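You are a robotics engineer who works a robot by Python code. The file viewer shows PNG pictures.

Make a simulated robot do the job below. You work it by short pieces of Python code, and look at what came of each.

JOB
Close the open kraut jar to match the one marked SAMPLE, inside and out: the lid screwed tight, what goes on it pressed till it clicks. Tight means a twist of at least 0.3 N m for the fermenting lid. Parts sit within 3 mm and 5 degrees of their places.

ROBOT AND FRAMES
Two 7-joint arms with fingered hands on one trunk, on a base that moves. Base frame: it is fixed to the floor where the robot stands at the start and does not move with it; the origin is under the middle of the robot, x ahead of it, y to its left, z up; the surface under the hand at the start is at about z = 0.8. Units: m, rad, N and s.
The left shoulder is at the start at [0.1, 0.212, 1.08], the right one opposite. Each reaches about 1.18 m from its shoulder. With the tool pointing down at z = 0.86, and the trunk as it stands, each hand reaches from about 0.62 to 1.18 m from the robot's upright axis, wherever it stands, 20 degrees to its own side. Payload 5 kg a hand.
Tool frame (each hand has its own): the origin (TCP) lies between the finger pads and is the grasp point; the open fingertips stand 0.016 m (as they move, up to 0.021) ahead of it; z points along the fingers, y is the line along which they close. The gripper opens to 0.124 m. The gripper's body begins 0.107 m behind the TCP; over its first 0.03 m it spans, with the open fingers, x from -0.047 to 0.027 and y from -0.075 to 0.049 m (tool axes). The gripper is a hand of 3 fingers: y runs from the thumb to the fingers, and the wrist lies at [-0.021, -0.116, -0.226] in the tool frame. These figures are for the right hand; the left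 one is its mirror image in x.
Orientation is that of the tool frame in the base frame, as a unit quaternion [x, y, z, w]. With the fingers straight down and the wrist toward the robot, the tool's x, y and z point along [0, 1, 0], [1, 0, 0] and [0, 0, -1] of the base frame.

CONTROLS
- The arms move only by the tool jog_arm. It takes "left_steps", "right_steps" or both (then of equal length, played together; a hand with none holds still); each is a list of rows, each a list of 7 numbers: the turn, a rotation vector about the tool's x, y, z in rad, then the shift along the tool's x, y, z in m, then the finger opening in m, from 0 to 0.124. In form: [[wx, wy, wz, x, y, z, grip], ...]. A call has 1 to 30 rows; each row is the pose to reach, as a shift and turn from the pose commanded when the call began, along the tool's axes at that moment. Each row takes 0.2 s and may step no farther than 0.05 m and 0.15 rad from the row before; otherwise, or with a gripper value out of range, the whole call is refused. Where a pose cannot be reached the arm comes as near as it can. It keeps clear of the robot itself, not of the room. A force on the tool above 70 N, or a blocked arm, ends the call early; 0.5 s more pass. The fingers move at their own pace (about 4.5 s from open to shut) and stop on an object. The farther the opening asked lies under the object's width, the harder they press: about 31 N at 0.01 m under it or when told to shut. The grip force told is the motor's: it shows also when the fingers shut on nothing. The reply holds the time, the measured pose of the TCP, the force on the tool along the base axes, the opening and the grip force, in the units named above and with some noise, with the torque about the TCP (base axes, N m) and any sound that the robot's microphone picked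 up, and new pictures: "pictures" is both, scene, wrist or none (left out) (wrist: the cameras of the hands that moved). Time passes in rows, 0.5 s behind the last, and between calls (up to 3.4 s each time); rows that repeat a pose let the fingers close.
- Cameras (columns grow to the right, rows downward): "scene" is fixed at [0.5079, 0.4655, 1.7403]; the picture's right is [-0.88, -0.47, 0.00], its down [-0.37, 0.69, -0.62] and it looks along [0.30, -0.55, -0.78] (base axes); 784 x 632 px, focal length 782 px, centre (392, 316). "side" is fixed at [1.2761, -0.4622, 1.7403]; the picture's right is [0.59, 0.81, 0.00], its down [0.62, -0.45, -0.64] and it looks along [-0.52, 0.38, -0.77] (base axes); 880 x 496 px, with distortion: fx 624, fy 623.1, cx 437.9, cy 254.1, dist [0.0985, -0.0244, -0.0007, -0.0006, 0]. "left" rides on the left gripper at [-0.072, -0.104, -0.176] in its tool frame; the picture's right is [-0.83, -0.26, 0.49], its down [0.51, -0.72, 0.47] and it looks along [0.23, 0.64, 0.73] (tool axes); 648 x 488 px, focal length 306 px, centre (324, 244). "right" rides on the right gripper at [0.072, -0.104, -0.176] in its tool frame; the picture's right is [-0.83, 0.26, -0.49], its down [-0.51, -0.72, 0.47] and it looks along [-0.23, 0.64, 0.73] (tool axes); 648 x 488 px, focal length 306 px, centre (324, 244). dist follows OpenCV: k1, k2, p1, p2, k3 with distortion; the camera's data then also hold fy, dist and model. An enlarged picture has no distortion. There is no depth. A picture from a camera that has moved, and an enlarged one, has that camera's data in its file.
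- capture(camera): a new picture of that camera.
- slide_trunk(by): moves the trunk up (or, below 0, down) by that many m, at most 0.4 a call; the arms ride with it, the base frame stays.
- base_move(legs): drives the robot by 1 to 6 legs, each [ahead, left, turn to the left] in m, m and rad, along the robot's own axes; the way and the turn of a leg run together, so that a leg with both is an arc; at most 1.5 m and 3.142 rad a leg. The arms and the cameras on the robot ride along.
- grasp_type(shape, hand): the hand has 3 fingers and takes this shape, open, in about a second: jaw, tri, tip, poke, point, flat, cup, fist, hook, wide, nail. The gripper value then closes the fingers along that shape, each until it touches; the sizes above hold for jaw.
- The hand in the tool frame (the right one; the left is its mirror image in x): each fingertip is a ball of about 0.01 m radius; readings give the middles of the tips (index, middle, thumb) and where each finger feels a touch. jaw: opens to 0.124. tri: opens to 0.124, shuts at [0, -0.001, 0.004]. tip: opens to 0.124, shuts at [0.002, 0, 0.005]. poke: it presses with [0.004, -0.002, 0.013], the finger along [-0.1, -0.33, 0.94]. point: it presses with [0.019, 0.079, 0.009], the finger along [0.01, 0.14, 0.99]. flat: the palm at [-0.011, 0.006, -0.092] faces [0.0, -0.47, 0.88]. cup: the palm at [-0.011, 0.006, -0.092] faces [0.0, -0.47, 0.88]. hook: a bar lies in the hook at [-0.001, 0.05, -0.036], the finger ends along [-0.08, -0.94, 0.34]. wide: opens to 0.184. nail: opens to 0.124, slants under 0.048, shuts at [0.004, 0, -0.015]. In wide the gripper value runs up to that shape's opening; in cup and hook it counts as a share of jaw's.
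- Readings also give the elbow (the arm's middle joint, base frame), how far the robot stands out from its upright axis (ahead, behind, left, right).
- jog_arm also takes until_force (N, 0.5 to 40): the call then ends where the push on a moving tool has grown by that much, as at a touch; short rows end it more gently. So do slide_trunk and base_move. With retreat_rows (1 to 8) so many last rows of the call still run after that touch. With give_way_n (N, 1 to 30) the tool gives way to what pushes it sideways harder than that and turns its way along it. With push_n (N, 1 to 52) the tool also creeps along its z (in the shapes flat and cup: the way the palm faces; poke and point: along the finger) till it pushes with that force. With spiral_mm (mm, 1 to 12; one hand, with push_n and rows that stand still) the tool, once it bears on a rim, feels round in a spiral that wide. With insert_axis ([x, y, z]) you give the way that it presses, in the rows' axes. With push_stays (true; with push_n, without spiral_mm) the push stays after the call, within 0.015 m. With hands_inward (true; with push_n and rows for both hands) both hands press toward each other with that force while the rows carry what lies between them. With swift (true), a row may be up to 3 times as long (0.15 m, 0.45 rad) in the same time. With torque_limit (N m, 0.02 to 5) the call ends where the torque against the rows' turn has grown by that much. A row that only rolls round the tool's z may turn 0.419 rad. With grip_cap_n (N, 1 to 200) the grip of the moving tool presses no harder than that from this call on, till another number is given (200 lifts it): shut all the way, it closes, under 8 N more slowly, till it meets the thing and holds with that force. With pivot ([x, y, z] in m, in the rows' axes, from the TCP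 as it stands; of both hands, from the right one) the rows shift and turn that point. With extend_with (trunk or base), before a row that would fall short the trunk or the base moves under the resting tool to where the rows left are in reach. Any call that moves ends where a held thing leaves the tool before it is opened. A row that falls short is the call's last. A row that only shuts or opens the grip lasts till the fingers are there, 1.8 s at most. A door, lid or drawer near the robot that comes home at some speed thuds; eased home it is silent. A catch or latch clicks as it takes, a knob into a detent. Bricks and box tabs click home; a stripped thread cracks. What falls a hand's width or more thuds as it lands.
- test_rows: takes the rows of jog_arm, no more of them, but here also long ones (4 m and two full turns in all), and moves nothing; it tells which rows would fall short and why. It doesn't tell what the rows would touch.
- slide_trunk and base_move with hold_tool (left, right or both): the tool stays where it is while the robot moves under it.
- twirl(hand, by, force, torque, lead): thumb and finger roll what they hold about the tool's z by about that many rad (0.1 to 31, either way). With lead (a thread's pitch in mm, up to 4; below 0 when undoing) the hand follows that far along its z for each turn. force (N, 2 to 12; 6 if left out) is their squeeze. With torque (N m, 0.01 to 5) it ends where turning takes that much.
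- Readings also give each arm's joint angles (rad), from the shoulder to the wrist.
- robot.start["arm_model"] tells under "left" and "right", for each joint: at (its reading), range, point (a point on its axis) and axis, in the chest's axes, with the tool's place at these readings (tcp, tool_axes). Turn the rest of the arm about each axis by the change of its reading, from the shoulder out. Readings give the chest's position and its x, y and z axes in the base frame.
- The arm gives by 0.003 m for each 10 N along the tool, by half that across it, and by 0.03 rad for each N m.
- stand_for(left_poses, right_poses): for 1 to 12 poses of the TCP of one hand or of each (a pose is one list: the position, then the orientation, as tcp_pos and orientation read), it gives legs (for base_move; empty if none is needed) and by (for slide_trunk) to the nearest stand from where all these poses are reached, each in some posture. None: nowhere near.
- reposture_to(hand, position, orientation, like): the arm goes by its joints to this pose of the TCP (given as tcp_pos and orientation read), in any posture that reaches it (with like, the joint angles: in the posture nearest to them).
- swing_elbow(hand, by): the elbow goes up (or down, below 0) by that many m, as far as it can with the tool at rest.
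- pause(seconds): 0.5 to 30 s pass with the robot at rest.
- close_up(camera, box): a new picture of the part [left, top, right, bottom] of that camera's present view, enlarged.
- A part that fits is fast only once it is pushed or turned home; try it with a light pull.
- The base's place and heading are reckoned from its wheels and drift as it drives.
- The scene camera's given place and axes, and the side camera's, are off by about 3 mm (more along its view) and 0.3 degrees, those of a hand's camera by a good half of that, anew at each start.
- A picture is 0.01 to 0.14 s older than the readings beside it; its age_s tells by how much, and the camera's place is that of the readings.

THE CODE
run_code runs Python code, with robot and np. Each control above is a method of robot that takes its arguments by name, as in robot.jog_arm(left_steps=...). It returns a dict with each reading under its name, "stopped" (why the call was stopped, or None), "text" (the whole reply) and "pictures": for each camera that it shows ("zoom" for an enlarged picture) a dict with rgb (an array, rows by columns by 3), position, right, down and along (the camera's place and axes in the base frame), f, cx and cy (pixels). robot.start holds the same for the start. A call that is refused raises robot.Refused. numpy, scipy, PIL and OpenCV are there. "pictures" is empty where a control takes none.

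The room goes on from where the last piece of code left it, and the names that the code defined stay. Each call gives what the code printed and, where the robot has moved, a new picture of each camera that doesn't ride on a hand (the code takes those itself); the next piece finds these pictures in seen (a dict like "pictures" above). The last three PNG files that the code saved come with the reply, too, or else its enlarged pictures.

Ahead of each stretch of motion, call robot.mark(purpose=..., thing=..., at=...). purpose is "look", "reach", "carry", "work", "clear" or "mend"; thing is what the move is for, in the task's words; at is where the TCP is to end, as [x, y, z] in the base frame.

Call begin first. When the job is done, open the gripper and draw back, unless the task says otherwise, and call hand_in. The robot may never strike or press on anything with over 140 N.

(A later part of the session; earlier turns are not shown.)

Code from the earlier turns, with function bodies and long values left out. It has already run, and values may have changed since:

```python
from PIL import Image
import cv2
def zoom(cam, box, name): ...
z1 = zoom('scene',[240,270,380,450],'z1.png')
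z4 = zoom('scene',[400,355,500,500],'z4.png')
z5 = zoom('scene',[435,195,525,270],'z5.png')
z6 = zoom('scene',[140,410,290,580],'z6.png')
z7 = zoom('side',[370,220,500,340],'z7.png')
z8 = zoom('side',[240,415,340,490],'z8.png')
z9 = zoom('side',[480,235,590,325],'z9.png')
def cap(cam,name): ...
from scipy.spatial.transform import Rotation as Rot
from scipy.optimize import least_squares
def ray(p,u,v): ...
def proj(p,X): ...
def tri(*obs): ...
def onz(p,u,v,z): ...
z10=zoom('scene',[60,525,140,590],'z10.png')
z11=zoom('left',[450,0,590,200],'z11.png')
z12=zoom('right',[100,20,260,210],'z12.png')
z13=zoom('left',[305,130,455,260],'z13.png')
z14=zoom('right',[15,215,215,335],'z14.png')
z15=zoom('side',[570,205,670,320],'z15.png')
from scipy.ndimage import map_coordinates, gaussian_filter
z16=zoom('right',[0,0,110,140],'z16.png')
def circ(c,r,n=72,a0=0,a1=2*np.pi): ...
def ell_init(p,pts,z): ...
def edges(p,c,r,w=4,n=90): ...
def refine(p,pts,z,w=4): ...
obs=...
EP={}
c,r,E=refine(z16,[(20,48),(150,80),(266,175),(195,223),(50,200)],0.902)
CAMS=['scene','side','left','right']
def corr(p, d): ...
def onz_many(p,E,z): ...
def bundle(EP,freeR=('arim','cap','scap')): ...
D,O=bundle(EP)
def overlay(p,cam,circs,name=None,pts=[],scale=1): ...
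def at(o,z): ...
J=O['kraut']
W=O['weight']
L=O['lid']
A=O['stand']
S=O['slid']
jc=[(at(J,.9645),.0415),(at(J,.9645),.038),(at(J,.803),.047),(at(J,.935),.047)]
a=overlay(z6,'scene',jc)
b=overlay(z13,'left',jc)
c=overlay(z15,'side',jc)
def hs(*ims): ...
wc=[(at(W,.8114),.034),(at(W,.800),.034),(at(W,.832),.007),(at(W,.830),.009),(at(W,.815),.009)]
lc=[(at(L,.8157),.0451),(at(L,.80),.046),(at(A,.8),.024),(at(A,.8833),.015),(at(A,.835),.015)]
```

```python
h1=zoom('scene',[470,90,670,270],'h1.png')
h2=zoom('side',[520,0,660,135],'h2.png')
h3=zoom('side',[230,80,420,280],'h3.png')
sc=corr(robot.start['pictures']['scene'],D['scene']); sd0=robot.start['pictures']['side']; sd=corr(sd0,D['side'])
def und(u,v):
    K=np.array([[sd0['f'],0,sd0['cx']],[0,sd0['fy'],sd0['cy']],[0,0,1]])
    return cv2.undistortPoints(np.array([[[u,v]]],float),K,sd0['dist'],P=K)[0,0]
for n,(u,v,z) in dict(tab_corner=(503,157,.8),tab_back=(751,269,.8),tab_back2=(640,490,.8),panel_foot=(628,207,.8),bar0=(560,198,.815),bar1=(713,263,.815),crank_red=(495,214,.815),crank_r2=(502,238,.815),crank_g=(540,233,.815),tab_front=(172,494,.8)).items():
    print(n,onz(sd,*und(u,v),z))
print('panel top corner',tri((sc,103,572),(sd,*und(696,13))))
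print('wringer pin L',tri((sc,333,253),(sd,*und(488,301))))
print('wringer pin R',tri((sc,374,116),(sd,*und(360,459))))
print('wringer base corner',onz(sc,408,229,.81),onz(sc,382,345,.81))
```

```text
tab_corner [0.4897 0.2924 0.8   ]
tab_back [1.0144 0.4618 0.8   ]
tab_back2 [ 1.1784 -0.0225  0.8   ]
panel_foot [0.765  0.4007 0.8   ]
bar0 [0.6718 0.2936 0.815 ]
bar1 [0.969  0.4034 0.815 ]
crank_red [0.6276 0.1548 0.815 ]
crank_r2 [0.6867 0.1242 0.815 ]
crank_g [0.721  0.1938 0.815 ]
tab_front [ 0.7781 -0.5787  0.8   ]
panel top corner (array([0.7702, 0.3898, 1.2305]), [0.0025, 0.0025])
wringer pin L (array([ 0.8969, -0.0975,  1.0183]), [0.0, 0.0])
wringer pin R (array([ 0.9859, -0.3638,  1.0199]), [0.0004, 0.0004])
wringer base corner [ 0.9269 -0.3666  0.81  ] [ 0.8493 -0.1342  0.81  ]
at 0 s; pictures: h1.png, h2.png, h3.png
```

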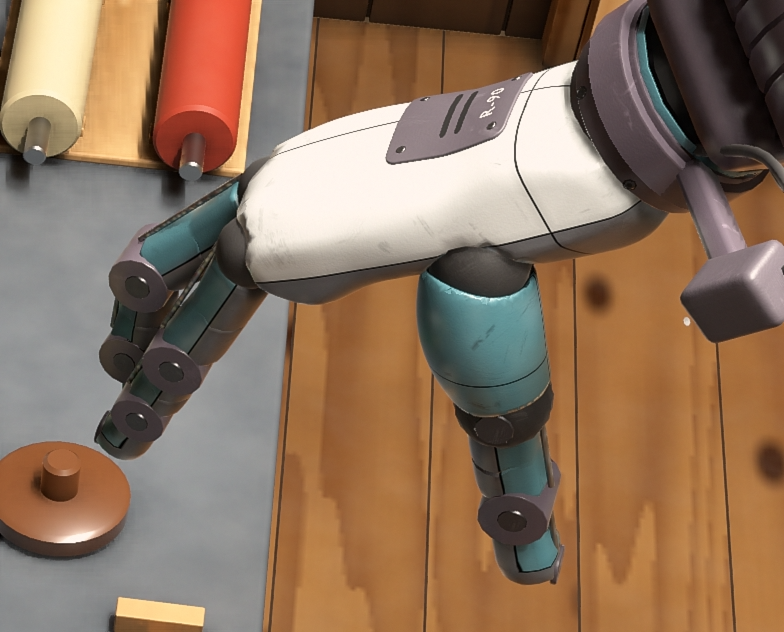

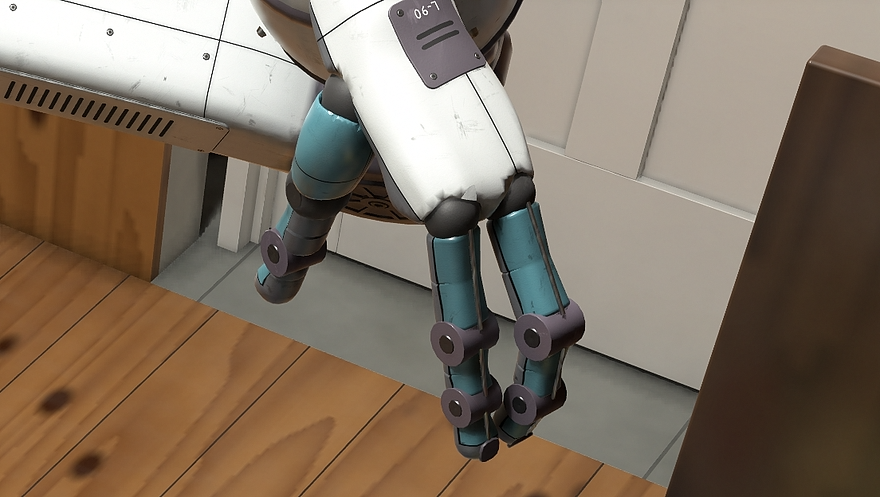

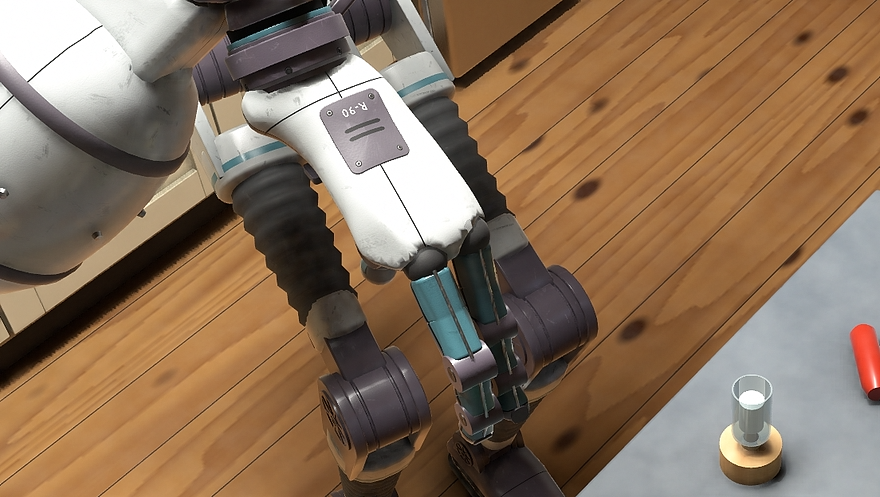

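```python
AM=robot.start['arm_model']
def chest(r): return np.array(r['chest position']), np.array(r['chest axes']).T
def fk(hand,q,ch):
    m=AM[hand]; R=np.eye(3); t=np.zeros(3); P=[];Ax=[]
    for i in range(7):
        a=np.array(m['axis'][i]); a=a/np.linalg.norm(a); p=np.array(m['point'][i])
        P.append(R@p+t); Ax.append(R@a)
        Ri=Rot.from_rotvec(a*(q[i]-m['at'][i])).as_matrix()
        t=R@(p-Ri@p)+t; R=R@Ri
    cp,cR=ch
    T=np.array(m['tool_axes']).T
    return cR@(R@np.array(m['tcp'])+t)+cp, cR@R@T, np.array(P)@cR.T+cp, np.array(Ax)@cR.T
st=robot.start; CH=chest(st)
for h in ['left','right']:
    p,R,P,Ax=fk(h,st[h+'_joint angles'],CH); print(h,p,st[h+'_tcp_pos']); print(R); print(P); print('wrist in tool',R.T@(P[5]-p),R.T@(P[6]-p),R.T@Ax[6])
def ring(c,a,r,n=40):
    a=a/np.linalg.norm(a); e=np.cross(a,[0.3,0.2,1]); e/=np.linalg.norm(e); f=np.cross(a,e); t=np.linspace(0,2*np.pi,n,endpoint=False)
    return c+r*(np.outer(np.cos(t),e)+np.outer(np.sin(t),f))
def ovpts(p,cam,sets,name=None):
    q=corr(p,D[cam]); im=np.ascontiguousarray(p['rgb'].copy())
    cols=[(0,0,255),(255,0,255),(0,200,255),(0,255,0),(255,128,0),(255,0,0),(255,255,0)]
    for i,X in enumerate(sets):
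        for u in proj(q,X)-.5:
            if abs(u).max()<5000: cv2.circle(im,(int(round(u[0]*16)),int(round(u[1]*16))),18,cols[i%7],-1,cv2.LINE_AA,4)
    if name: Image.fromarray(im).save(name)
    return im
w1=zoom('scene',[470,0,784,270],'w1.png'); w2=zoom('side',[0,0,420,300],'w2.png'); w3=zoom('scene',[210,400,600,632],'w3.png')
def sets(h):
    p,R,P,Ax=fk(h,st[h+'_joint angles'],CH); s=1 if h=='right' else -1
    a7=R@np.array([0,.6,.8]); fa=(P[4]-P[5]); fa/=np.linalg.norm(fa)
    return [np.r_[ring(P[5]+.05*Ax[5],Ax[5],.045),ring(P[5]-.05*Ax[5],Ax[5],.045)],
            np.r_[ring(P[5]+.055*a7,a7,.04),ring(P[5]+.085*a7,a7,.04)],
            np.r_[ring(P[5]+.1*fa,fa,.05),ring(P[5]+.2*fa,fa,.06),ring(P[5]+.3*fa,fa,.06)],
            np.array([p+R@np.array([s*.072,-.104,-.176])]),
            np.r_[ring(P[3]+.06*Ax[3],Ax[3],.06),ring(P[3]-.06*Ax[3],Ax[3],.06)],
            np.array([p+R@np.array(t) for t in st[h+'_fingertips']])]
ovpts(w1,'scene',sets('right'),'w1.png');ovpts(w2,'side',sets('right'),'w2.png');ovpts(w3,'scene',sets('left'),'w3.png');
```

```text
left [0.6641 0.2786 1.0716] [0.6638, 0.2782, 1.0696]
[[ 0.0007  1.      0.0002]
 [ 1.     -0.0007  0.0013]
 [ 0.0013  0.0002 -1.    ]]
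[[0.1005 0.1277 1.081 ]
 [0.1005 0.2115 1.081 ]
 [0.1847 0.3207 1.0412]
 [0.4056 0.5655 0.9727]
 [0.4722 0.4925 1.0798]
 [0.5482 0.2997 1.2971]
 [0.5814 0.2997 1.2532]]
wrist in tool [ 0.0213 -0.1159 -0.2255] [ 0.0213 -0.0827 -0.1816] [ 0.0001 -0.6018 -0.7987]
right [ 0.658  -0.2204  1.0703] [0.6575, -0.2198, 1.07]
[[ 0.0005  0.9999 -0.0007]
 [ 1.     -0.0004 -0.0008]
 [-0.0008 -0.0007 -0.9999]]
[[ 0.1005 -0.1282  1.081 ]
 [ 0.1005 -0.2119  1.081 ]
 [ 0.1881 -0.3231  1.0575]
 [ 0.4167 -0.5683  1.0244]
 [ 0.4785 -0.4736  1.1165]
 [ 0.5423 -0.2415  1.2959]
 [ 0.5754 -0.2415  1.252 ]]
wrist in tool [-0.0213 -0.1158 -0.2255] [-0.0213 -0.0827 -0.1816] [0.0001 0.6018 0.7986]
at 0 s; pictures: w1.png, w2.png, w3.png
```

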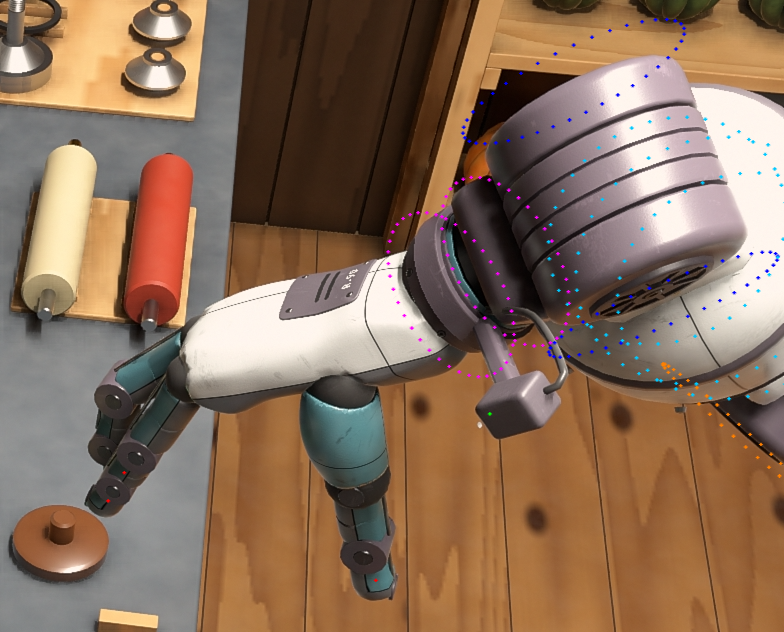

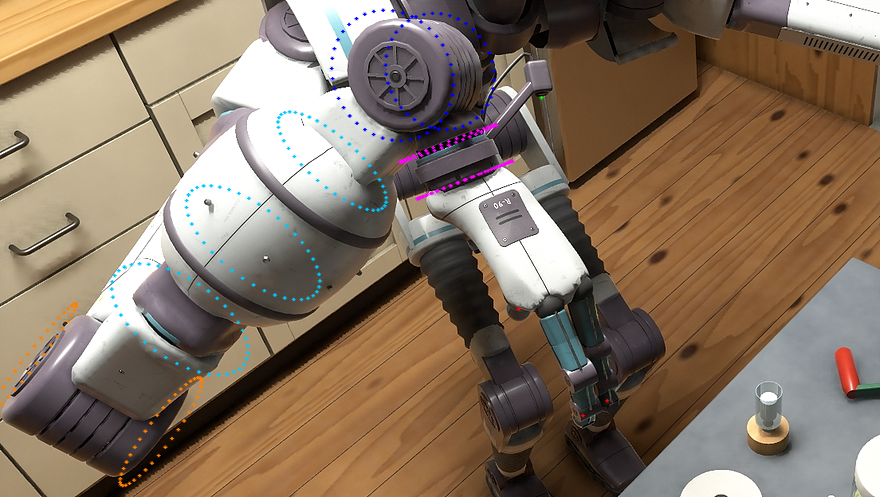

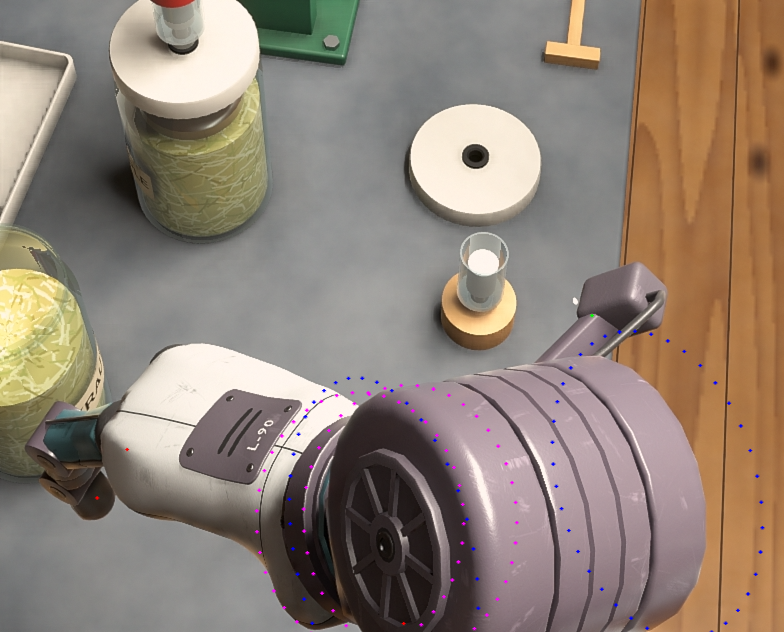

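```python
m1=zoom('scene',[155,420,265,520],'m1.png'); m2=zoom('left',[330,132,430,212],'m2.png'); m3=zoom('side',[575,208,675,282],'m3.png')
def enh(im):
    lab=cv2.cvtColor(im,cv2.COLOR_RGB2LAB); lab[...,0]=cv2.createCLAHE(4,(6,6)).apply(lab[...,0]); return cv2.cvtColor(lab,cv2.COLOR_LAB2RGB)
for m,cam,n in [(m1,'scene','m1.png'),(m2,'left','m2.png'),(m3,'side','m3.png')]:
    mm=dict(m); mm['rgb']=enh(m['rgb'])
    overlay(mm,cam,[(at(J,.9635),.040),(at(J,.9635),.0375)],n,scale=1.6)
```

```text
at 0 s; pictures: m1.png, m2.png, m3.png
```

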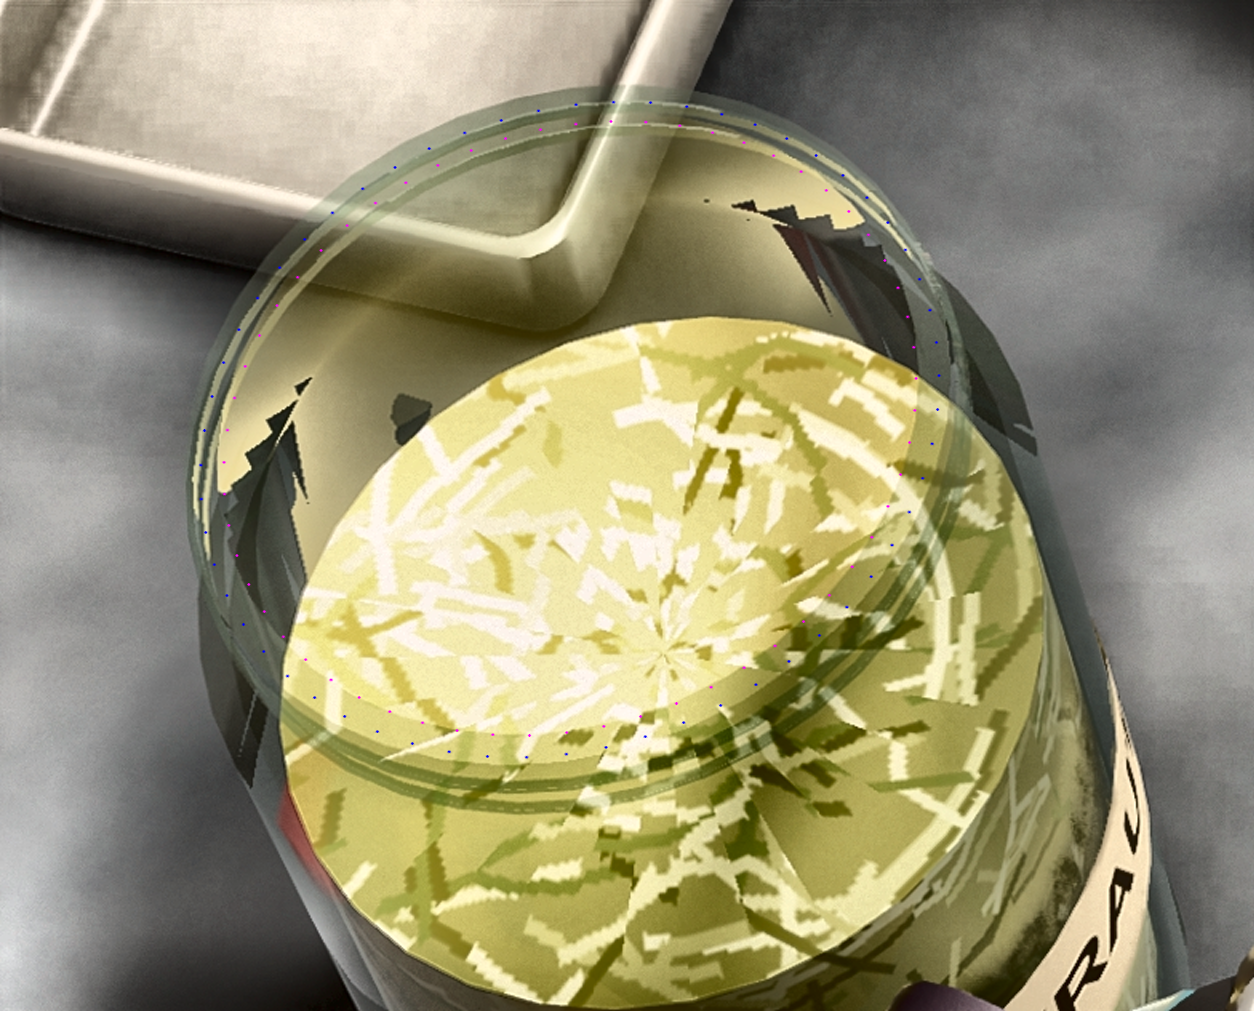

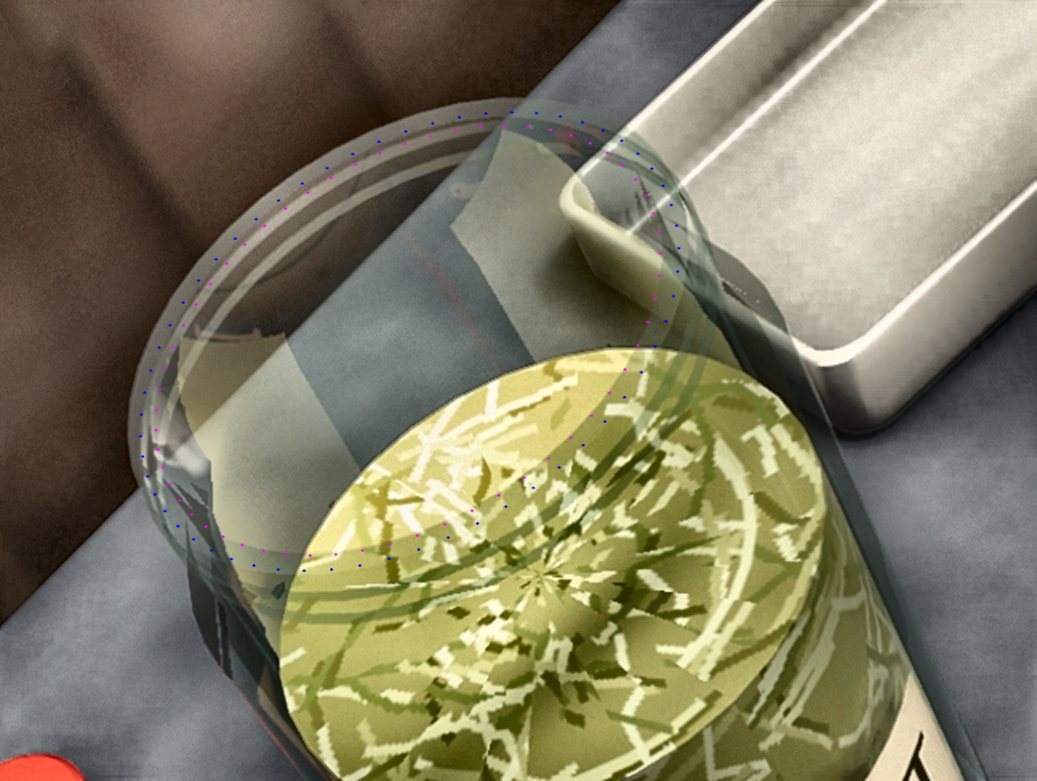

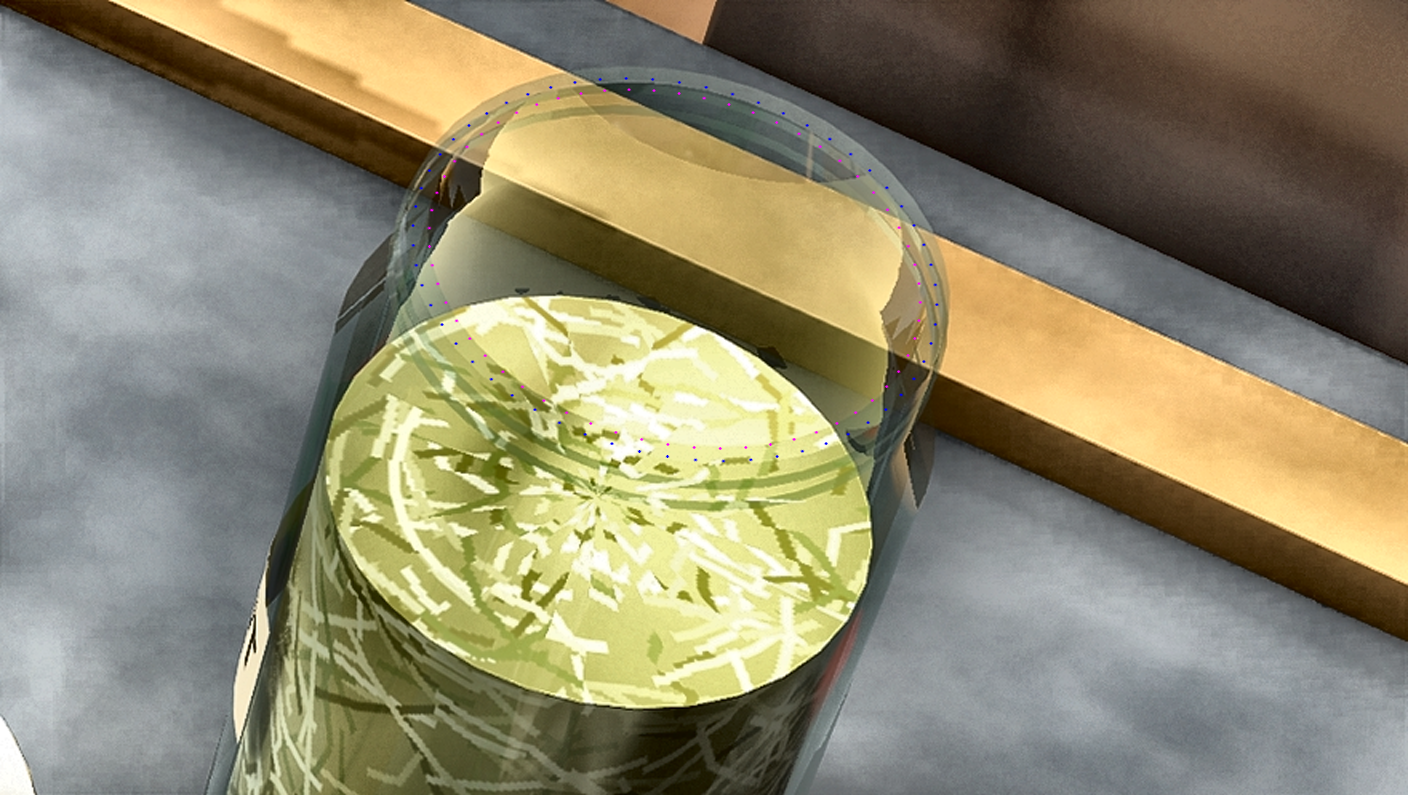

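```python
from scipy.interpolate import PchipInterpolator, CubicSpline
from scipy.spatial.transform import Slerp
R0=np.array([[0,1,0],[1,0,0],[0,0,-1.]])
def Rdown(th,tilt_y=0,tilt_x=0):
    return Rot.from_euler('z',th,degrees=True).as_matrix()@R0@Rot.from_euler('y',tilt_y,degrees=True).as_matrix()@Rot.from_euler('x',tilt_x,degrees=True).as_matrix()
def pose(r,h): return np.array(r[h+'_tcp_pos']), Rot.from_quat(r[h+'_orientation']).as_matrix()
CMD={h:[*pose(st,h),0.124] for h in('left','right')}
LAST=[st]
def path(h,wps,n,g=None,gfrac=(0,0.01),ease=True):
    """wps: list of (pos,R); smooth path from the commanded pose; returns n absolute poses"""
    p0,Rs,g0=CMD[h]; P=[p0]+[np.array(w[0],float) for w in wps]; RR=[Rs]+[w[1] for w in wps]
    d=[max(np.linalg.norm(P[i+1]-P[i]),0.3*Rot.from_matrix(RR[i].T@RR[i+1]).magnitude(),1e-5) for i in range(len(wps))]
    s=np.r_[0,np.cumsum(d)]; s/=s[-1]
    t=np.arange(1,n+1)/n
    if ease: t=t-0.6*np.sin(2*np.pi*t)/(2*np.pi)
    t=np.clip(t,0,1)
    f=PchipInterpolator(s,np.array(P)); sl=Slerp(s,Rot.from_matrix(np.array(RR)))
    g=g0 if g is None else g
    gs=g0+(g-g0)*np.clip((np.arange(1,n+1)/n-gfrac[0])/(gfrac[1]-gfrac[0]),0,1)
    return [(f(x),sl(x).as_matrix(),float(gg)) for x,gg in zip(t,gs)]
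def rows(h,poses):
    p0,Rs,_=CMD[h]
    return [[*map(float,Rot.from_matrix(Rs.T@R).as_rotvec()),*map(float,Rs.T@(p-p0)),g] for p,R,g in poses]
def steps(h,poses):
    a=[tuple(CMD[h])]+list(poses)
    return round(max(np.linalg.norm(a[i+1][0]-a[i][0]) for i in range(len(poses))),4), round(max(Rot.from_matrix(a[i][1].T@a[i+1][1]).magnitude() for i in range(len(poses))),3)
def show(r,hs_=('left','right')):
    print('t',r['time_s'],'stopped:',r['stopped'])
    skip=('stopped','text','time_s','pictures','chest axes','stands out','trunk travel left (down, up)')
    for k,v in r.items():
        if k in skip: continue
        if k.startswith('left') and 'left' not in hs_: continue
        if k.startswith('right') and 'right' not in hs_: continue
        print('  ',k,v)
def go(left=None,right=None,quiet=False,**kw):
    a={}
    if left: a['left_steps']=rows('left',left)
    if right: a['right_steps']=rows('right',right)
    r=robot.jog_arm(**a,**kw); LAST[0]=r
    for h,ps in(('left',left),('right',right)):
        if ps:
            if r['stopped'] or 'push_n' in kw or 'give_way_n' in kw: CMD[h]=[*pose(r,h),ps[-1][2]]
            else: CMD[h]=list(ps[-1])
    if not quiet: show(r,[h for h,ps in(('left',left),('right',right)) if ps])
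    return r
def test(left=None,right=None):
    a={}
    if left: a['left_steps']=rows('left',left)
    if right: a['right_steps']=rows('right',right)
    print(robot.test_rows(**a)['text'])
Rw=Rdown(5)
pr=path('right',[(at(W,0.875),Rw)],16,g=0.036)
print(steps('right',pr)); test(right=pr)
test(right=[(at(W,.83),Rw,.02),(np.array([.76,-.1,1.03]),Rdown(20),.02),(at(J,1.03),Rdown(35),.02),(at(J,.935),Rdown(35),.02)])
test(right=[(at(J,1.03),Rdown(35),.02)]+[(at(J,.96),Rdown(t),.02) for t in [60,80,90,100,110,120,90,60,30,0,-20,-40,-50,-60,-70,-80,-90]])
```

```text
(np.float64(0.0321), 0.009)
every row is in reach
right fingertips at the last pose, as now bent (base frame): [[0.897, -0.401, 0.872], [0.9, -0.426, 0.871], [0.755, -0.423, 0.874]]
every row is in reach
right fingertips at the last pose, as now bent (base frame): [[0.943, 0.246, 0.931], [0.958, 0.227, 0.93], [0.831, 0.157, 0.933]]
right hand would fall short: row 2, 3, 4, 5, 6, 7, 8, 9, 10, 17, 18 (row 2: joint 7 at its end (1 is at the shoulder); short by 0.023 m and 0.14 rad; no clear posture reaches the last pose from here; it does with the base 0.071 m ahead and 0.071 to the left; it does with the tool turned by [0.367, -0.367, 0.0] rad about the base axes; with extend_with the robot looks for a place from which the rows are in reach)
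right fingertips at the last pose, as now bent (base frame): [[0.899, 0.127, 0.956], [0.874, 0.126, 0.955], [0.89, 0.27, 0.958]]
at 0 s; pictures: scene, side
```

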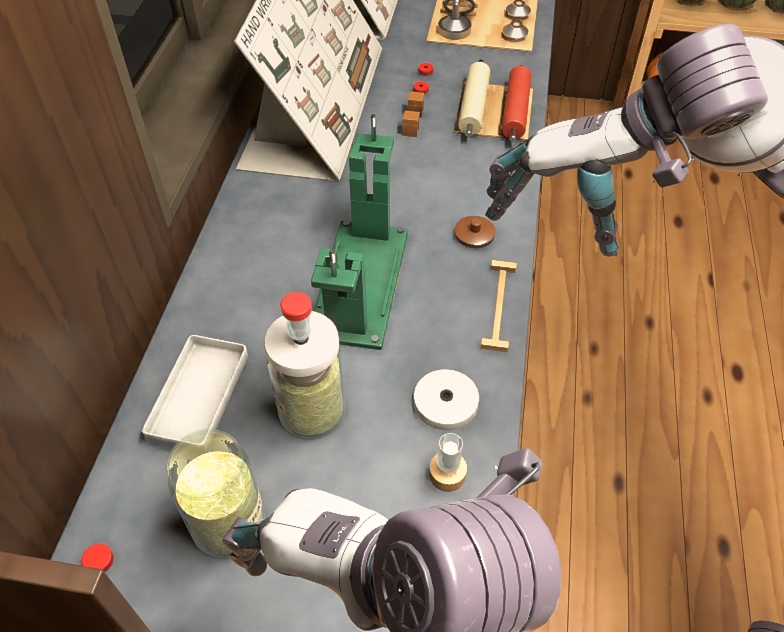

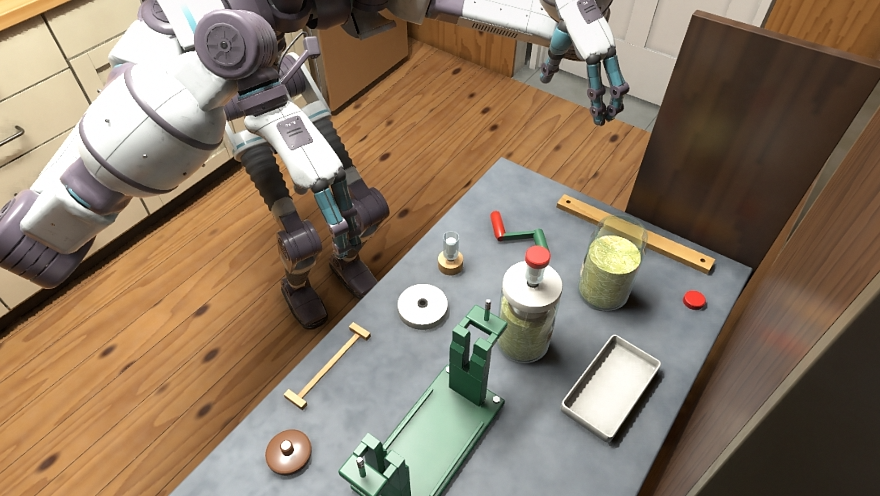

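```python
def ik(h,p,R,q0,ch=None,elbow_z=None,w=0.01):
    ch=ch or CH; rg=np.array(AM[h]['range']); q0=np.clip(q0,rg[:,0]+1e-3,rg[:,1]-1e-3)
    def f(q):
        pp,RR,P,_=fk(h,q,ch)
        e=[pp-p,0.3*Rot.from_matrix(R.T@RR).as_rotvec(),w*0.1*(q-q0)]
        if elbow_z is not None: e.append([0.03*(P[3][2]-elbow_z)])
        return np.concatenate(e)
    s=least_squares(f,q0,bounds=(rg[:,0],rg[:,1]))
    return s.x,np.linalg.norm(s.fun[:6]),fk(h,s.x,ch)[2][3]
qs=np.array(st['right_joint angles']); qf=qs.copy(); qf[4]+=np.pi; qf[5]*=-1; qf[6]+=np.pi
for name,q0 in(('as is',qs),('flipped',qf)):
    print(name)
    q,e,el=ik('right',at(W,.83),Rdown(5),q0,elbow_z=1.03); print('weight',q,round(e,4),el)
    q,e,el=ik('right',at(L,.815),Rdown(30),q,elbow_z=1.03); print('lid',q,round(e,4),el)
    qj,e,el=ik('right',at(J,.96),Rdown(20),q,elbow_z=1.1)
    for ths in([20,40,60,80,100,110],[0,-20,-40,-60,-80]):
        q=qj
        for t in ths:
            q,e,el=ik('right',at(J,.96),Rdown(t),q,elbow_z=1.1); print(t,q,round(e,4),el)
```

```text
as is
weight [ 1.8914  1.1631 -1.2167  1.7158 -1.9798  1.0707 -2.6379] 0.0 [ 0.314  -0.6378  1.0244]
lid [ 2.0326  0.8902 -1.4515  2.0554 -2.087   1.0975 -2.4149] 0.0 [ 0.425  -0.5613  1.0282]
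20 [ 2.2321  0.137  -1.3761  1.2902 -2.0663  1.3149 -2.3239] 0.0 [ 0.5789 -0.2424  1.1   ]
40 [ 2.2302  0.1672 -1.3714  1.2475 -1.8589  1.1713 -2.7358] 0.0 [ 0.5778 -0.2568  1.0993]
60 [ 2.3408  0.2096 -1.5636  1.276  -1.5735  0.9767 -3.002 ] 0.0351 [ 0.5716 -0.2763  1.1448]
80 [ 2.44    0.2565 -1.728   1.4493 -1.5723  0.7853 -3.002 ] 0.1188 [ 0.5608 -0.299   1.1846]
100 [ 2.7552  0.1744 -2.2345  1.6239 -1.5727  0.2104 -3.002 ] 0.195 [ 0.5183 -0.267   1.3103]
110 [ 2.6061 -0.1621 -2.5656  0.6742 -2.8623 -1.2957 -1.613 ] 0.0302 [ 0.5443 -0.1153  1.2356]
0 [ 2.2328  0.0738 -1.3747  1.2669 -2.2005  1.5087 -1.991 ] 0.0 [ 0.5799 -0.2121  1.1004]
-20 [ 2.2321 -0.0132 -1.366   1.178  -2.2791  1.709  -1.7176] 0.0 [ 0.5781 -0.1704  1.1004]
-40 [ 2.2309 -0.118  -1.3458  1.0233 -2.326   1.8887 -1.4848] 0.0 [ 0.5711 -0.1208  1.1003]
-60 [ 2.2609 -0.2365 -1.3668  0.7921 -2.29    2.0071 -1.2627] 0.0 [ 0.5563 -0.0657  1.1129]
-80 [ 2.3622 -0.4014 -1.6369  0.4224 -1.9543  2.0071 -1.068 ] 0.0019 [0.5221 0.008  1.1447]
flipped
weight [ 1.8914  1.163  -1.2168  1.7153  1.1619 -1.0704  0.5034] 0.0 [ 0.3141 -0.6378  1.0244]
lid [ 2.0326  0.8901 -1.4515  2.055   1.0547 -1.0971  0.7264] 0.0 [ 0.425  -0.5613  1.0282]
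20 [ 2.2321  0.1369 -1.3761  1.2897  1.0754 -1.3146  0.8174] 0.0 [ 0.5789 -0.2423  1.1   ]
40 [ 2.2302  0.1671 -1.3715  1.247   1.2828 -1.1709  0.4055] 0.0 [ 0.5778 -0.2568  1.0993]
60 [ 2.2285  0.1559 -1.3602  1.1389  1.5458 -1.1296 -0.0749] 0.0 [ 0.5783 -0.2515  1.0989]
80 [ 2.2263  0.0963 -1.3331  0.9639  1.7832 -1.2228 -0.5638] 0.0 [ 0.5798 -0.2232  1.0988]
100 [ 2.2236 -0.0249 -1.2575  0.7022  1.8902 -1.4418 -1.0164] 0.0 [ 0.5777 -0.1659  1.1001]
110 [ 2.2224 -0.1287 -1.1376  0.5034  1.8185 -1.5999 -1.2465] 0.0 [ 0.5705 -0.1182  1.1033]
0 [ 2.2328  0.0737 -1.3747  1.2664  0.9411 -1.5083  1.1503] 0.0 [ 0.5799 -0.212   1.1004]
-20 [ 2.2321 -0.0133 -1.3659  1.1775  0.8624 -1.7086  1.4237] 0.0 [ 0.5781 -0.1704  1.1004]
-40 [ 2.2309 -0.1181 -1.3457  1.0227  0.8154 -1.8883  1.6565] 0.0 [ 0.5711 -0.1208  1.1003]
-60 [ 2.2603 -0.2367 -1.3654  0.7914  0.8497 -2.0071  1.8781] 0.0 [ 0.5563 -0.0655  1.1127]
-80 [ 2.3617 -0.4014 -1.6352  0.422   1.1851 -2.0071  2.0731] 0.0019 [0.5221 0.008  1.1445]
at 0 s; pictures: none, as the robot has not moved
```

```python
Rj=Rdown(52,tilt_y=-63)
pj=at(J,0.868)+0.002*Rj[:,2]
pre=pj-0.085*Rj[:,2]
print(Rj,pre)
pl=path('left',[(pre+np.array([-.035,.015,.04]),Rdown(45,tilt_y=-52)),(pre,Rj)],18)
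print(steps('left',pl)); test(left=pl+[(pj,Rj,.124)])
for ez in(1.05,.97,.85,.75):
    q=np.array(st['left_joint angles'])
    for p,R,g in pl[::3]+[(pj,Rj,0)]:
        q,e,el=ik('left',p,R,q,elbow_z=ez)
    print(ez,q,round(e,4),el,fk('left',q,CH)[2][5])
```

```text
[[-0.3577  0.6157  0.7021]
 [ 0.2795  0.788  -0.5486]
 [-0.891   0.     -0.454 ]] [0.8309 0.2441 0.9057]
(np.float64(0.0218), 0.124)
every row is in reach
left fingertips at the last pose, as now bent (base frame): [[0.941, 0.249, 0.874], [0.933, 0.256, 0.852], [0.848, 0.14, 0.867]]
1.05 [ 2.1166  0.9678 -1.7472  1.9717  0.1614 -1.0253  2.8694] 0.0 [0.399  0.5855 1.0476] [0.6533 0.236  0.9505]
0.97 [ 1.7929  0.9631 -1.3433  1.9718  0.1596 -1.0571  2.6435] 0.0 [0.3801 0.5843 0.967 ] [0.6533 0.236  0.9504]
0.85 [ 1.3908  0.8263 -0.8143  1.9719  0.1413 -1.1035  2.3005] 0.0 [0.3536 0.5456 0.8478] [0.6533 0.236  0.9504]
0.75 [ 1.1681  0.5951 -0.4537  1.9719  0.1072 -1.1419  1.9625] 0.0 [0.3337 0.4667 0.7484] [0.6533 0.2359 0.9504]
at 0 s; pictures: scene, side
```

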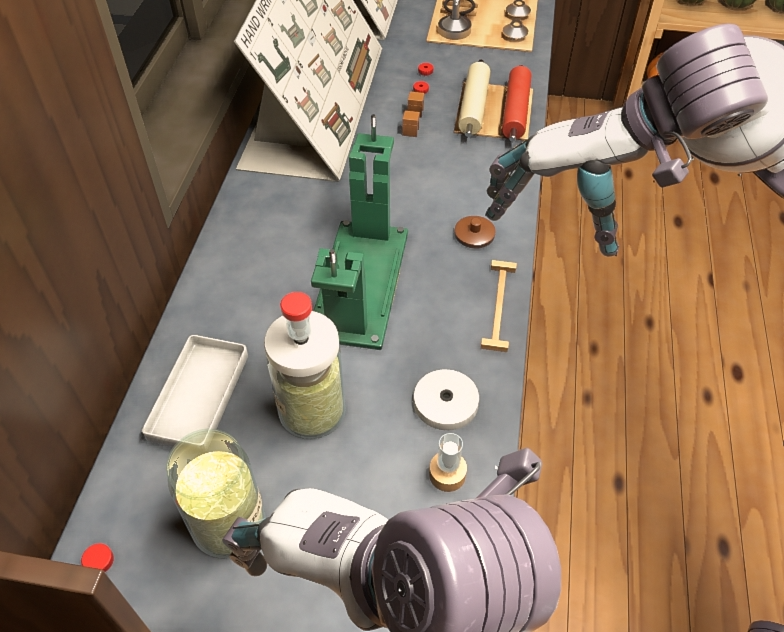

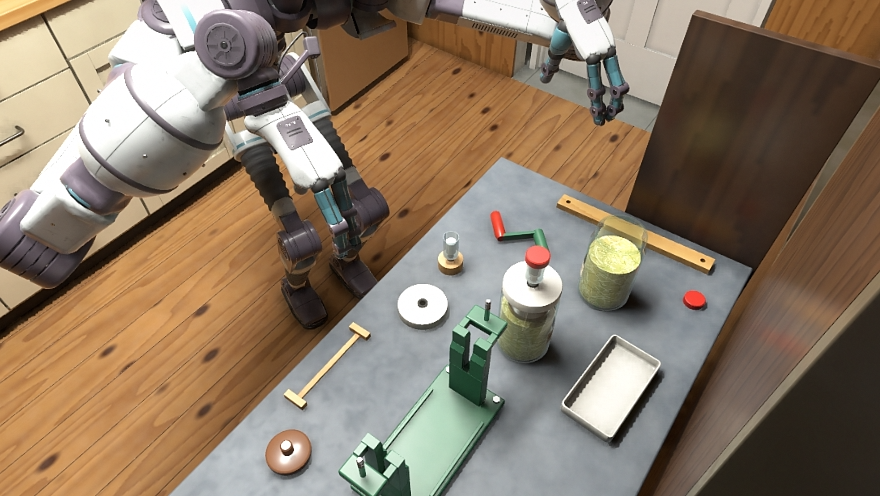

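```python
robot.mark(purpose='reach',thing='kraut jar',at=pj.tolist())
r=go(left=pl,pictures='wrist')
print(r['text'])
Image.fromarray(r['pictures']['left']['rgb']).save('l1.png')
```

```text
t 4.0 stopped: None
   left_tcp_pos [0.8306, 0.2447, 0.907]
   left_orientation [0.279, 0.806, -0.17, 0.494]
   left_wrist_force [-0.5, -0.7, -0.4]
   left_torque [0.0, 0.01, 0.0]
   left_gripper_width 0.1237
   left_grasp_force 0.0
   left_shape jaw
   left_fingertips [[-0.0088, 0.0717, 0.0045], [0.0157, 0.0718, 0.0051], [0.0006, -0.0719, 0.0016]]
   left_joint angles [1.112, 0.756, -0.375, 2.136, 0.23, -1.194, 1.995]
   left_elbow [0.292, 0.5297, 0.78]
   left joints allow a turn about the tool's z of [6.109, -1.571]
   robot x, y, heading [0.0008, -0.0019, -0.0]
   chest position [0.0845, -0.0003, 1.093]
time_s: 4.0
left_tcp_pos: [0.8306, 0.2447, 0.907]
left_orientation: [0.279, 0.806, -0.17, 0.494]
left_wrist_force: [-0.5, -0.7, -0.4]
left_torque: [0.0, 0.01, 0.0]
left_gripper_width: 0.1237
left_grasp_force: 0.0
left_shape: jaw
left_fingertips: [[-0.0088, 0.0717, 0.0045], [0.0157, 0.0718, 0.0051], [0.0006, -0.0719, 0.0016]]
left_joint angles: [1.112, 0.756, -0.375, 2.136, 0.23, -1.194, 1.995]
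left_elbow: [0.292, 0.5297, 0.78]
right_tcp_pos: [0.6576, -0.22, 1.0699]
right_orientation: [0.707, 0.707, 0.0, -0.001]
right_wrist_force: [-0.3, -0.4, -0.4]
right_torque: [-0.01, -0.02, 0.01]
right_gripper_width: 0.1233
right_grasp_force: 0.1
right_shape: jaw
right_fingertips: [[0.0092, 0.0707, 0.0044], [-0.0158, 0.0721, 0.0055], [0.0004, -0.0722, 0.0025]]
right_joint angles: [1.944, 0.887, -0.695, 2.175, -1.97, 1.929, -2.171]
right_elbow: [0.419, -0.5685, 1.0241]
left joints allow a turn about the tool's z of: [6.109, -1.571]
trunk travel left (down, up): [-0.269, 0.295]
robot x, y, heading: [0.0008, -0.0019, -0.0]
stands out: [0.896, 0.298, 0.626, 0.662]
chest position: [0.0845, -0.0003, 1.093]
chest axes: [[0.8043, 0.0001, -0.5942], [0.0, 1.0, 0.0001], [0.5942, -0.0001, 0.8043]]
at 4 s; pictures: scene, side, l1.png
```

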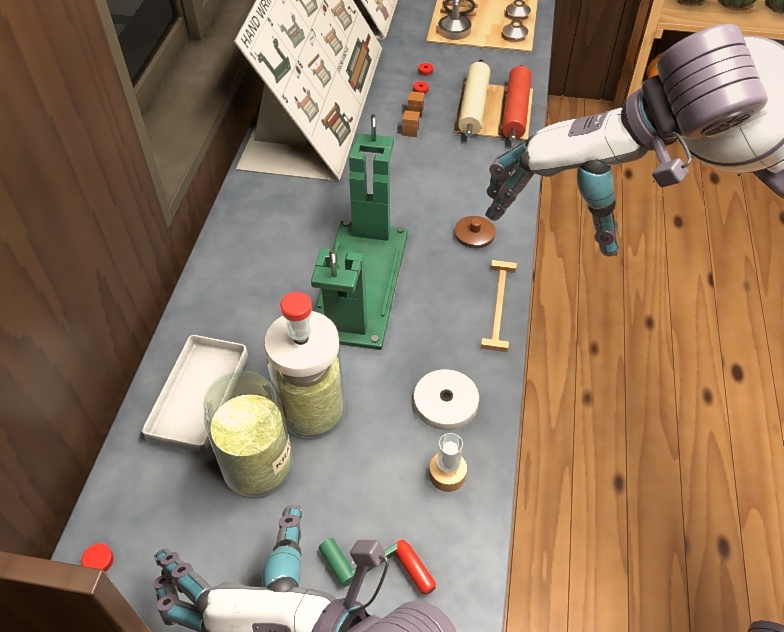

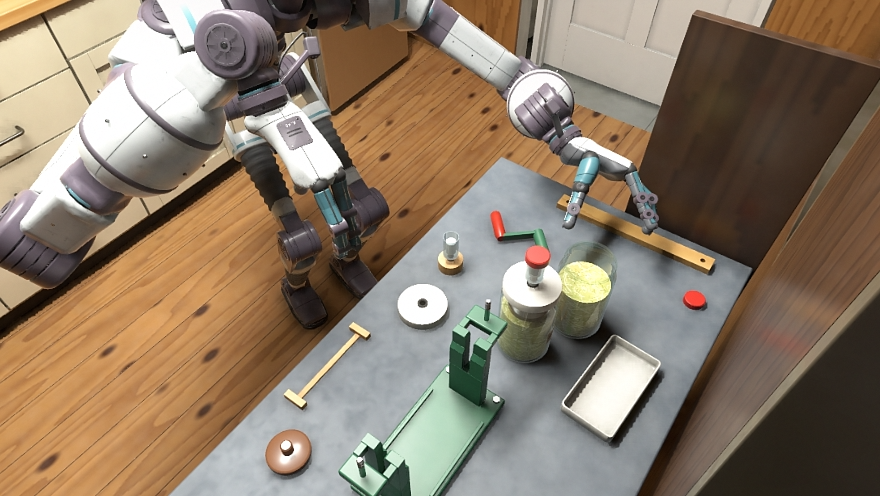

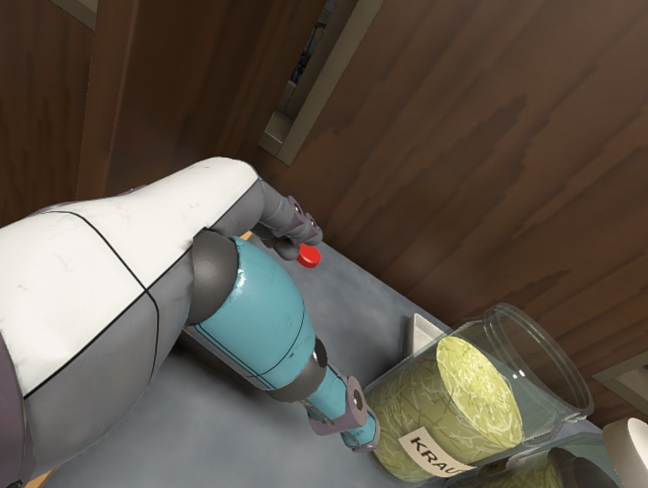

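```python
J0=J.copy()
tips=np.array(st['left_fingertips'])
print('min planned tip distance from old jar axis',min(np.linalg.norm((p+R@t)[:2]-J0[:2]) for p,R,g in pl for t in tips))
a1=zoom('scene',[185,280,365,505],'a1.png'); a2=zoom('side',[490,230,640,370],'a2.png'); a3=zoom('left',[350,280,648,488],'a3.png')
sc_=[(at(S,S[2]),S[3]),(at(S,.9077),.0435),(at(S,.919),.034)]
overlay(a1,'scene',sc_,'a1.png'); overlay(a2,'side',sc_,'a2.png');
```

```text
min planned tip distance from old jar axis 0.09741738474618719
at 4 s; pictures: a3.png, a1.png, a2.png
```

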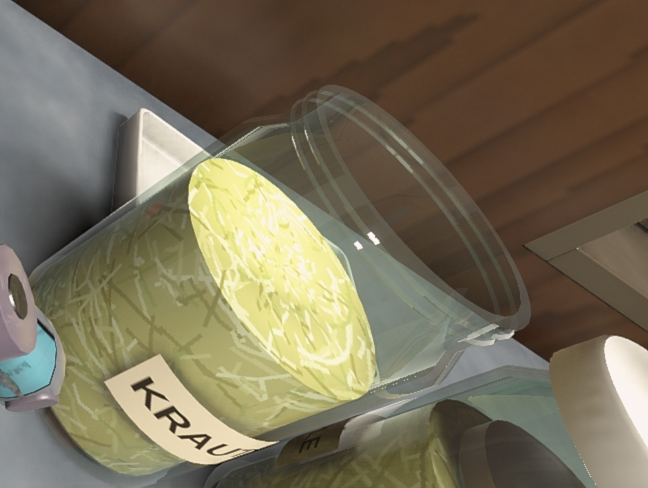

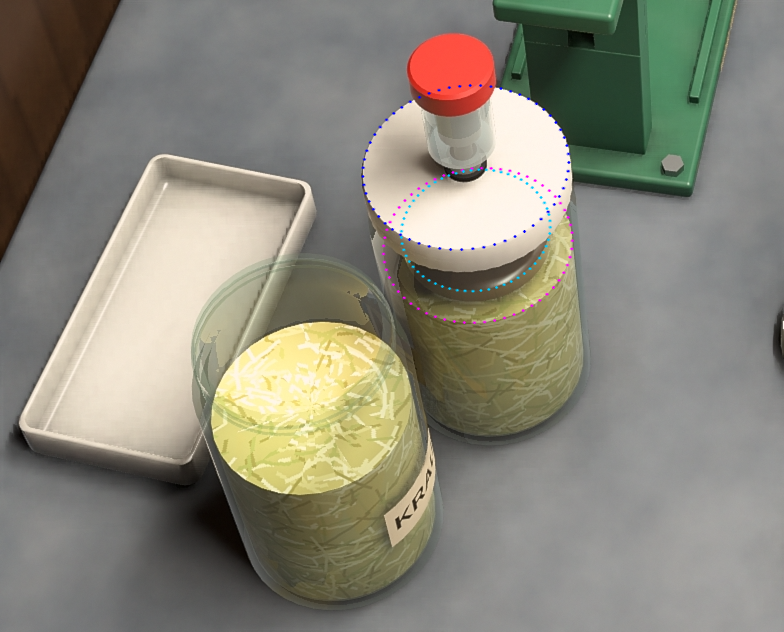

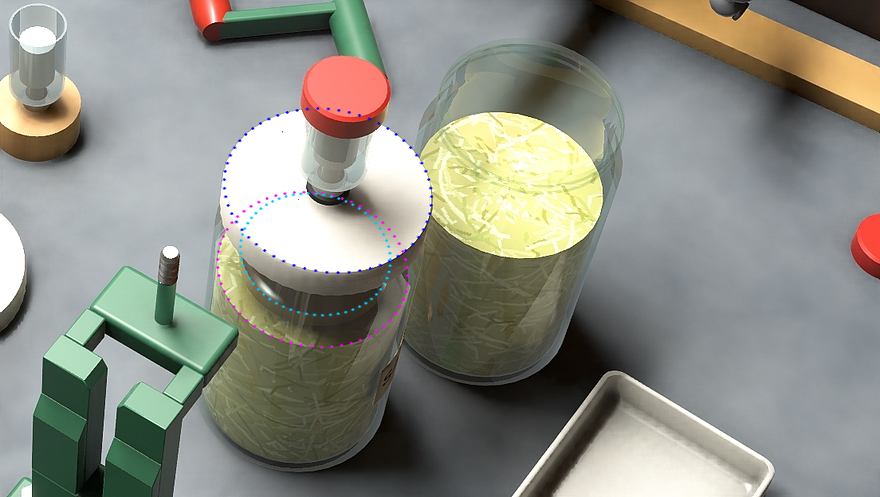

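```python
def fitc(l,z,r=None,fixz=False,verbose=True):
    Es=[]
    for cam,p,pts in l:
        q=corr(p,D[cam]); c,rr,E=refine(q,pts,z); Es.append((q,E))
        if verbose: print(cam,c,round(rr,4),len(E))
    def f(x):
        zz=z if fixz else x[2]
        return np.concatenate([np.linalg.norm(onz_many(q,E,zz)[:,:2]-x[:2],axis=1)-(r or x[3]) for q,E in Es]+[[1e-6*(x[2]-z),1e-6*(x[3]-rr)]])
    s=least_squares(f,np.r_[c,rr],x_scale=.001); print('joint',s.x,'rms',np.sqrt(np.mean(s.fun**2)).round(5)); return s.x
J=fitc([('scene',a1,[(212,412),(325,321),(414,400),(300,495),(245,350)]),('side',a2,[(497,112),(603,198),(525,257),(450,228),(440,131)])],.9077)
print(refine(corr(a3,D['left']),[(189,200),(213,157),(300,220),(375,375),(350,399),(250,325)],.9077)[:2])
print('gap to sample',np.linalg.norm(J[:2]-S[:2])-.094)
q=corr(a1,D['scene']); print('tray',[onz(q,u,v,.82) for u,v in[(190,462),(308,185),(157,157),(22,425)]])
```

```text
scene [0.9019 0.114  0.9077] 0.0435 86
side [0.9021 0.1139 0.9077] 0.0435 78
joint [0.902  0.1139 0.9076 0.0435] rms 0.00011
(array([0.9018, 0.1124, 0.9077]), np.float64(0.04356325710033006))
gap to sample 0.01525658766168049
tray [array([0.9767, 0.1294, 0.82  ]), array([ 1.0215, -0.0319,  0.82  ]), array([ 1.1022, -0.0096,  0.82  ]), array([1.0601, 0.1512, 0.82  ])]
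at 4 s; pictures: none, as the robot has not moved
```

```python
q1=corr(h1,D['scene']); q3=corr(h3,D['side']); p_,R_=pose(st,'right')
for n,(a,b) in dict(iMCP=((232,245),(428,266)),iPIP=((172,370),(452,373)),iDIP=((135,420),(461,418)),mMCP=((258,180),(473,235))).items():
    X,e=tri((q1,*a),(q3,*b)); print(n,R_.T@(X-p_),e)
def onplane(q,u,v,p,n):
    o,d=ray(q,u,v); return o+d*((p-o)@n)/(d@n)
for n,(u,v,x) in dict(mPIP=(138,287,-.008),mDIP=(120,358,-.006),tIP=(512,520,.013),tMCP=(502,420,.008),tbase=(482,280,.005),palmlow=(310,300,.0),palm2=(420,268,0)).items():
    print(n,R_.T@(onplane(q1,u,v,p_+x*R_[:,0],R_[:,0])-p_))
# back wall: where it meets the counter
print('wall foot',onz(sc,60,535,.8),onz(sc,165,310,.8))
```

```text
iMCP [-0.0066  0.043  -0.0864] [0.0085, 0.0085]
iPIP [-0.0118  0.0591 -0.0198] [0.0076, 0.0076]
iDIP [-0.014   0.0689  0.0093] [0.0094, 0.0094]
mMCP [ 0.0078  0.0464 -0.113 ] [0.0061, 0.0061]
mPIP [-0.008   0.0809 -0.047 ]
mDIP [-0.006   0.0833 -0.0153]
tIP [ 0.013  -0.0641 -0.0224]
tMCP [ 0.008  -0.0515 -0.0574]
tbase [ 0.005  -0.0336 -0.106 ]
palmlow [ 0.      0.0195 -0.0724]
palm2 [-0.     -0.0131 -0.0988]
wall foot [1.0676 0.3117 0.8   ] [ 1.1822 -0.0413  0.8   ]
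at 4 s; pictures: none, as the robot has not moved
```

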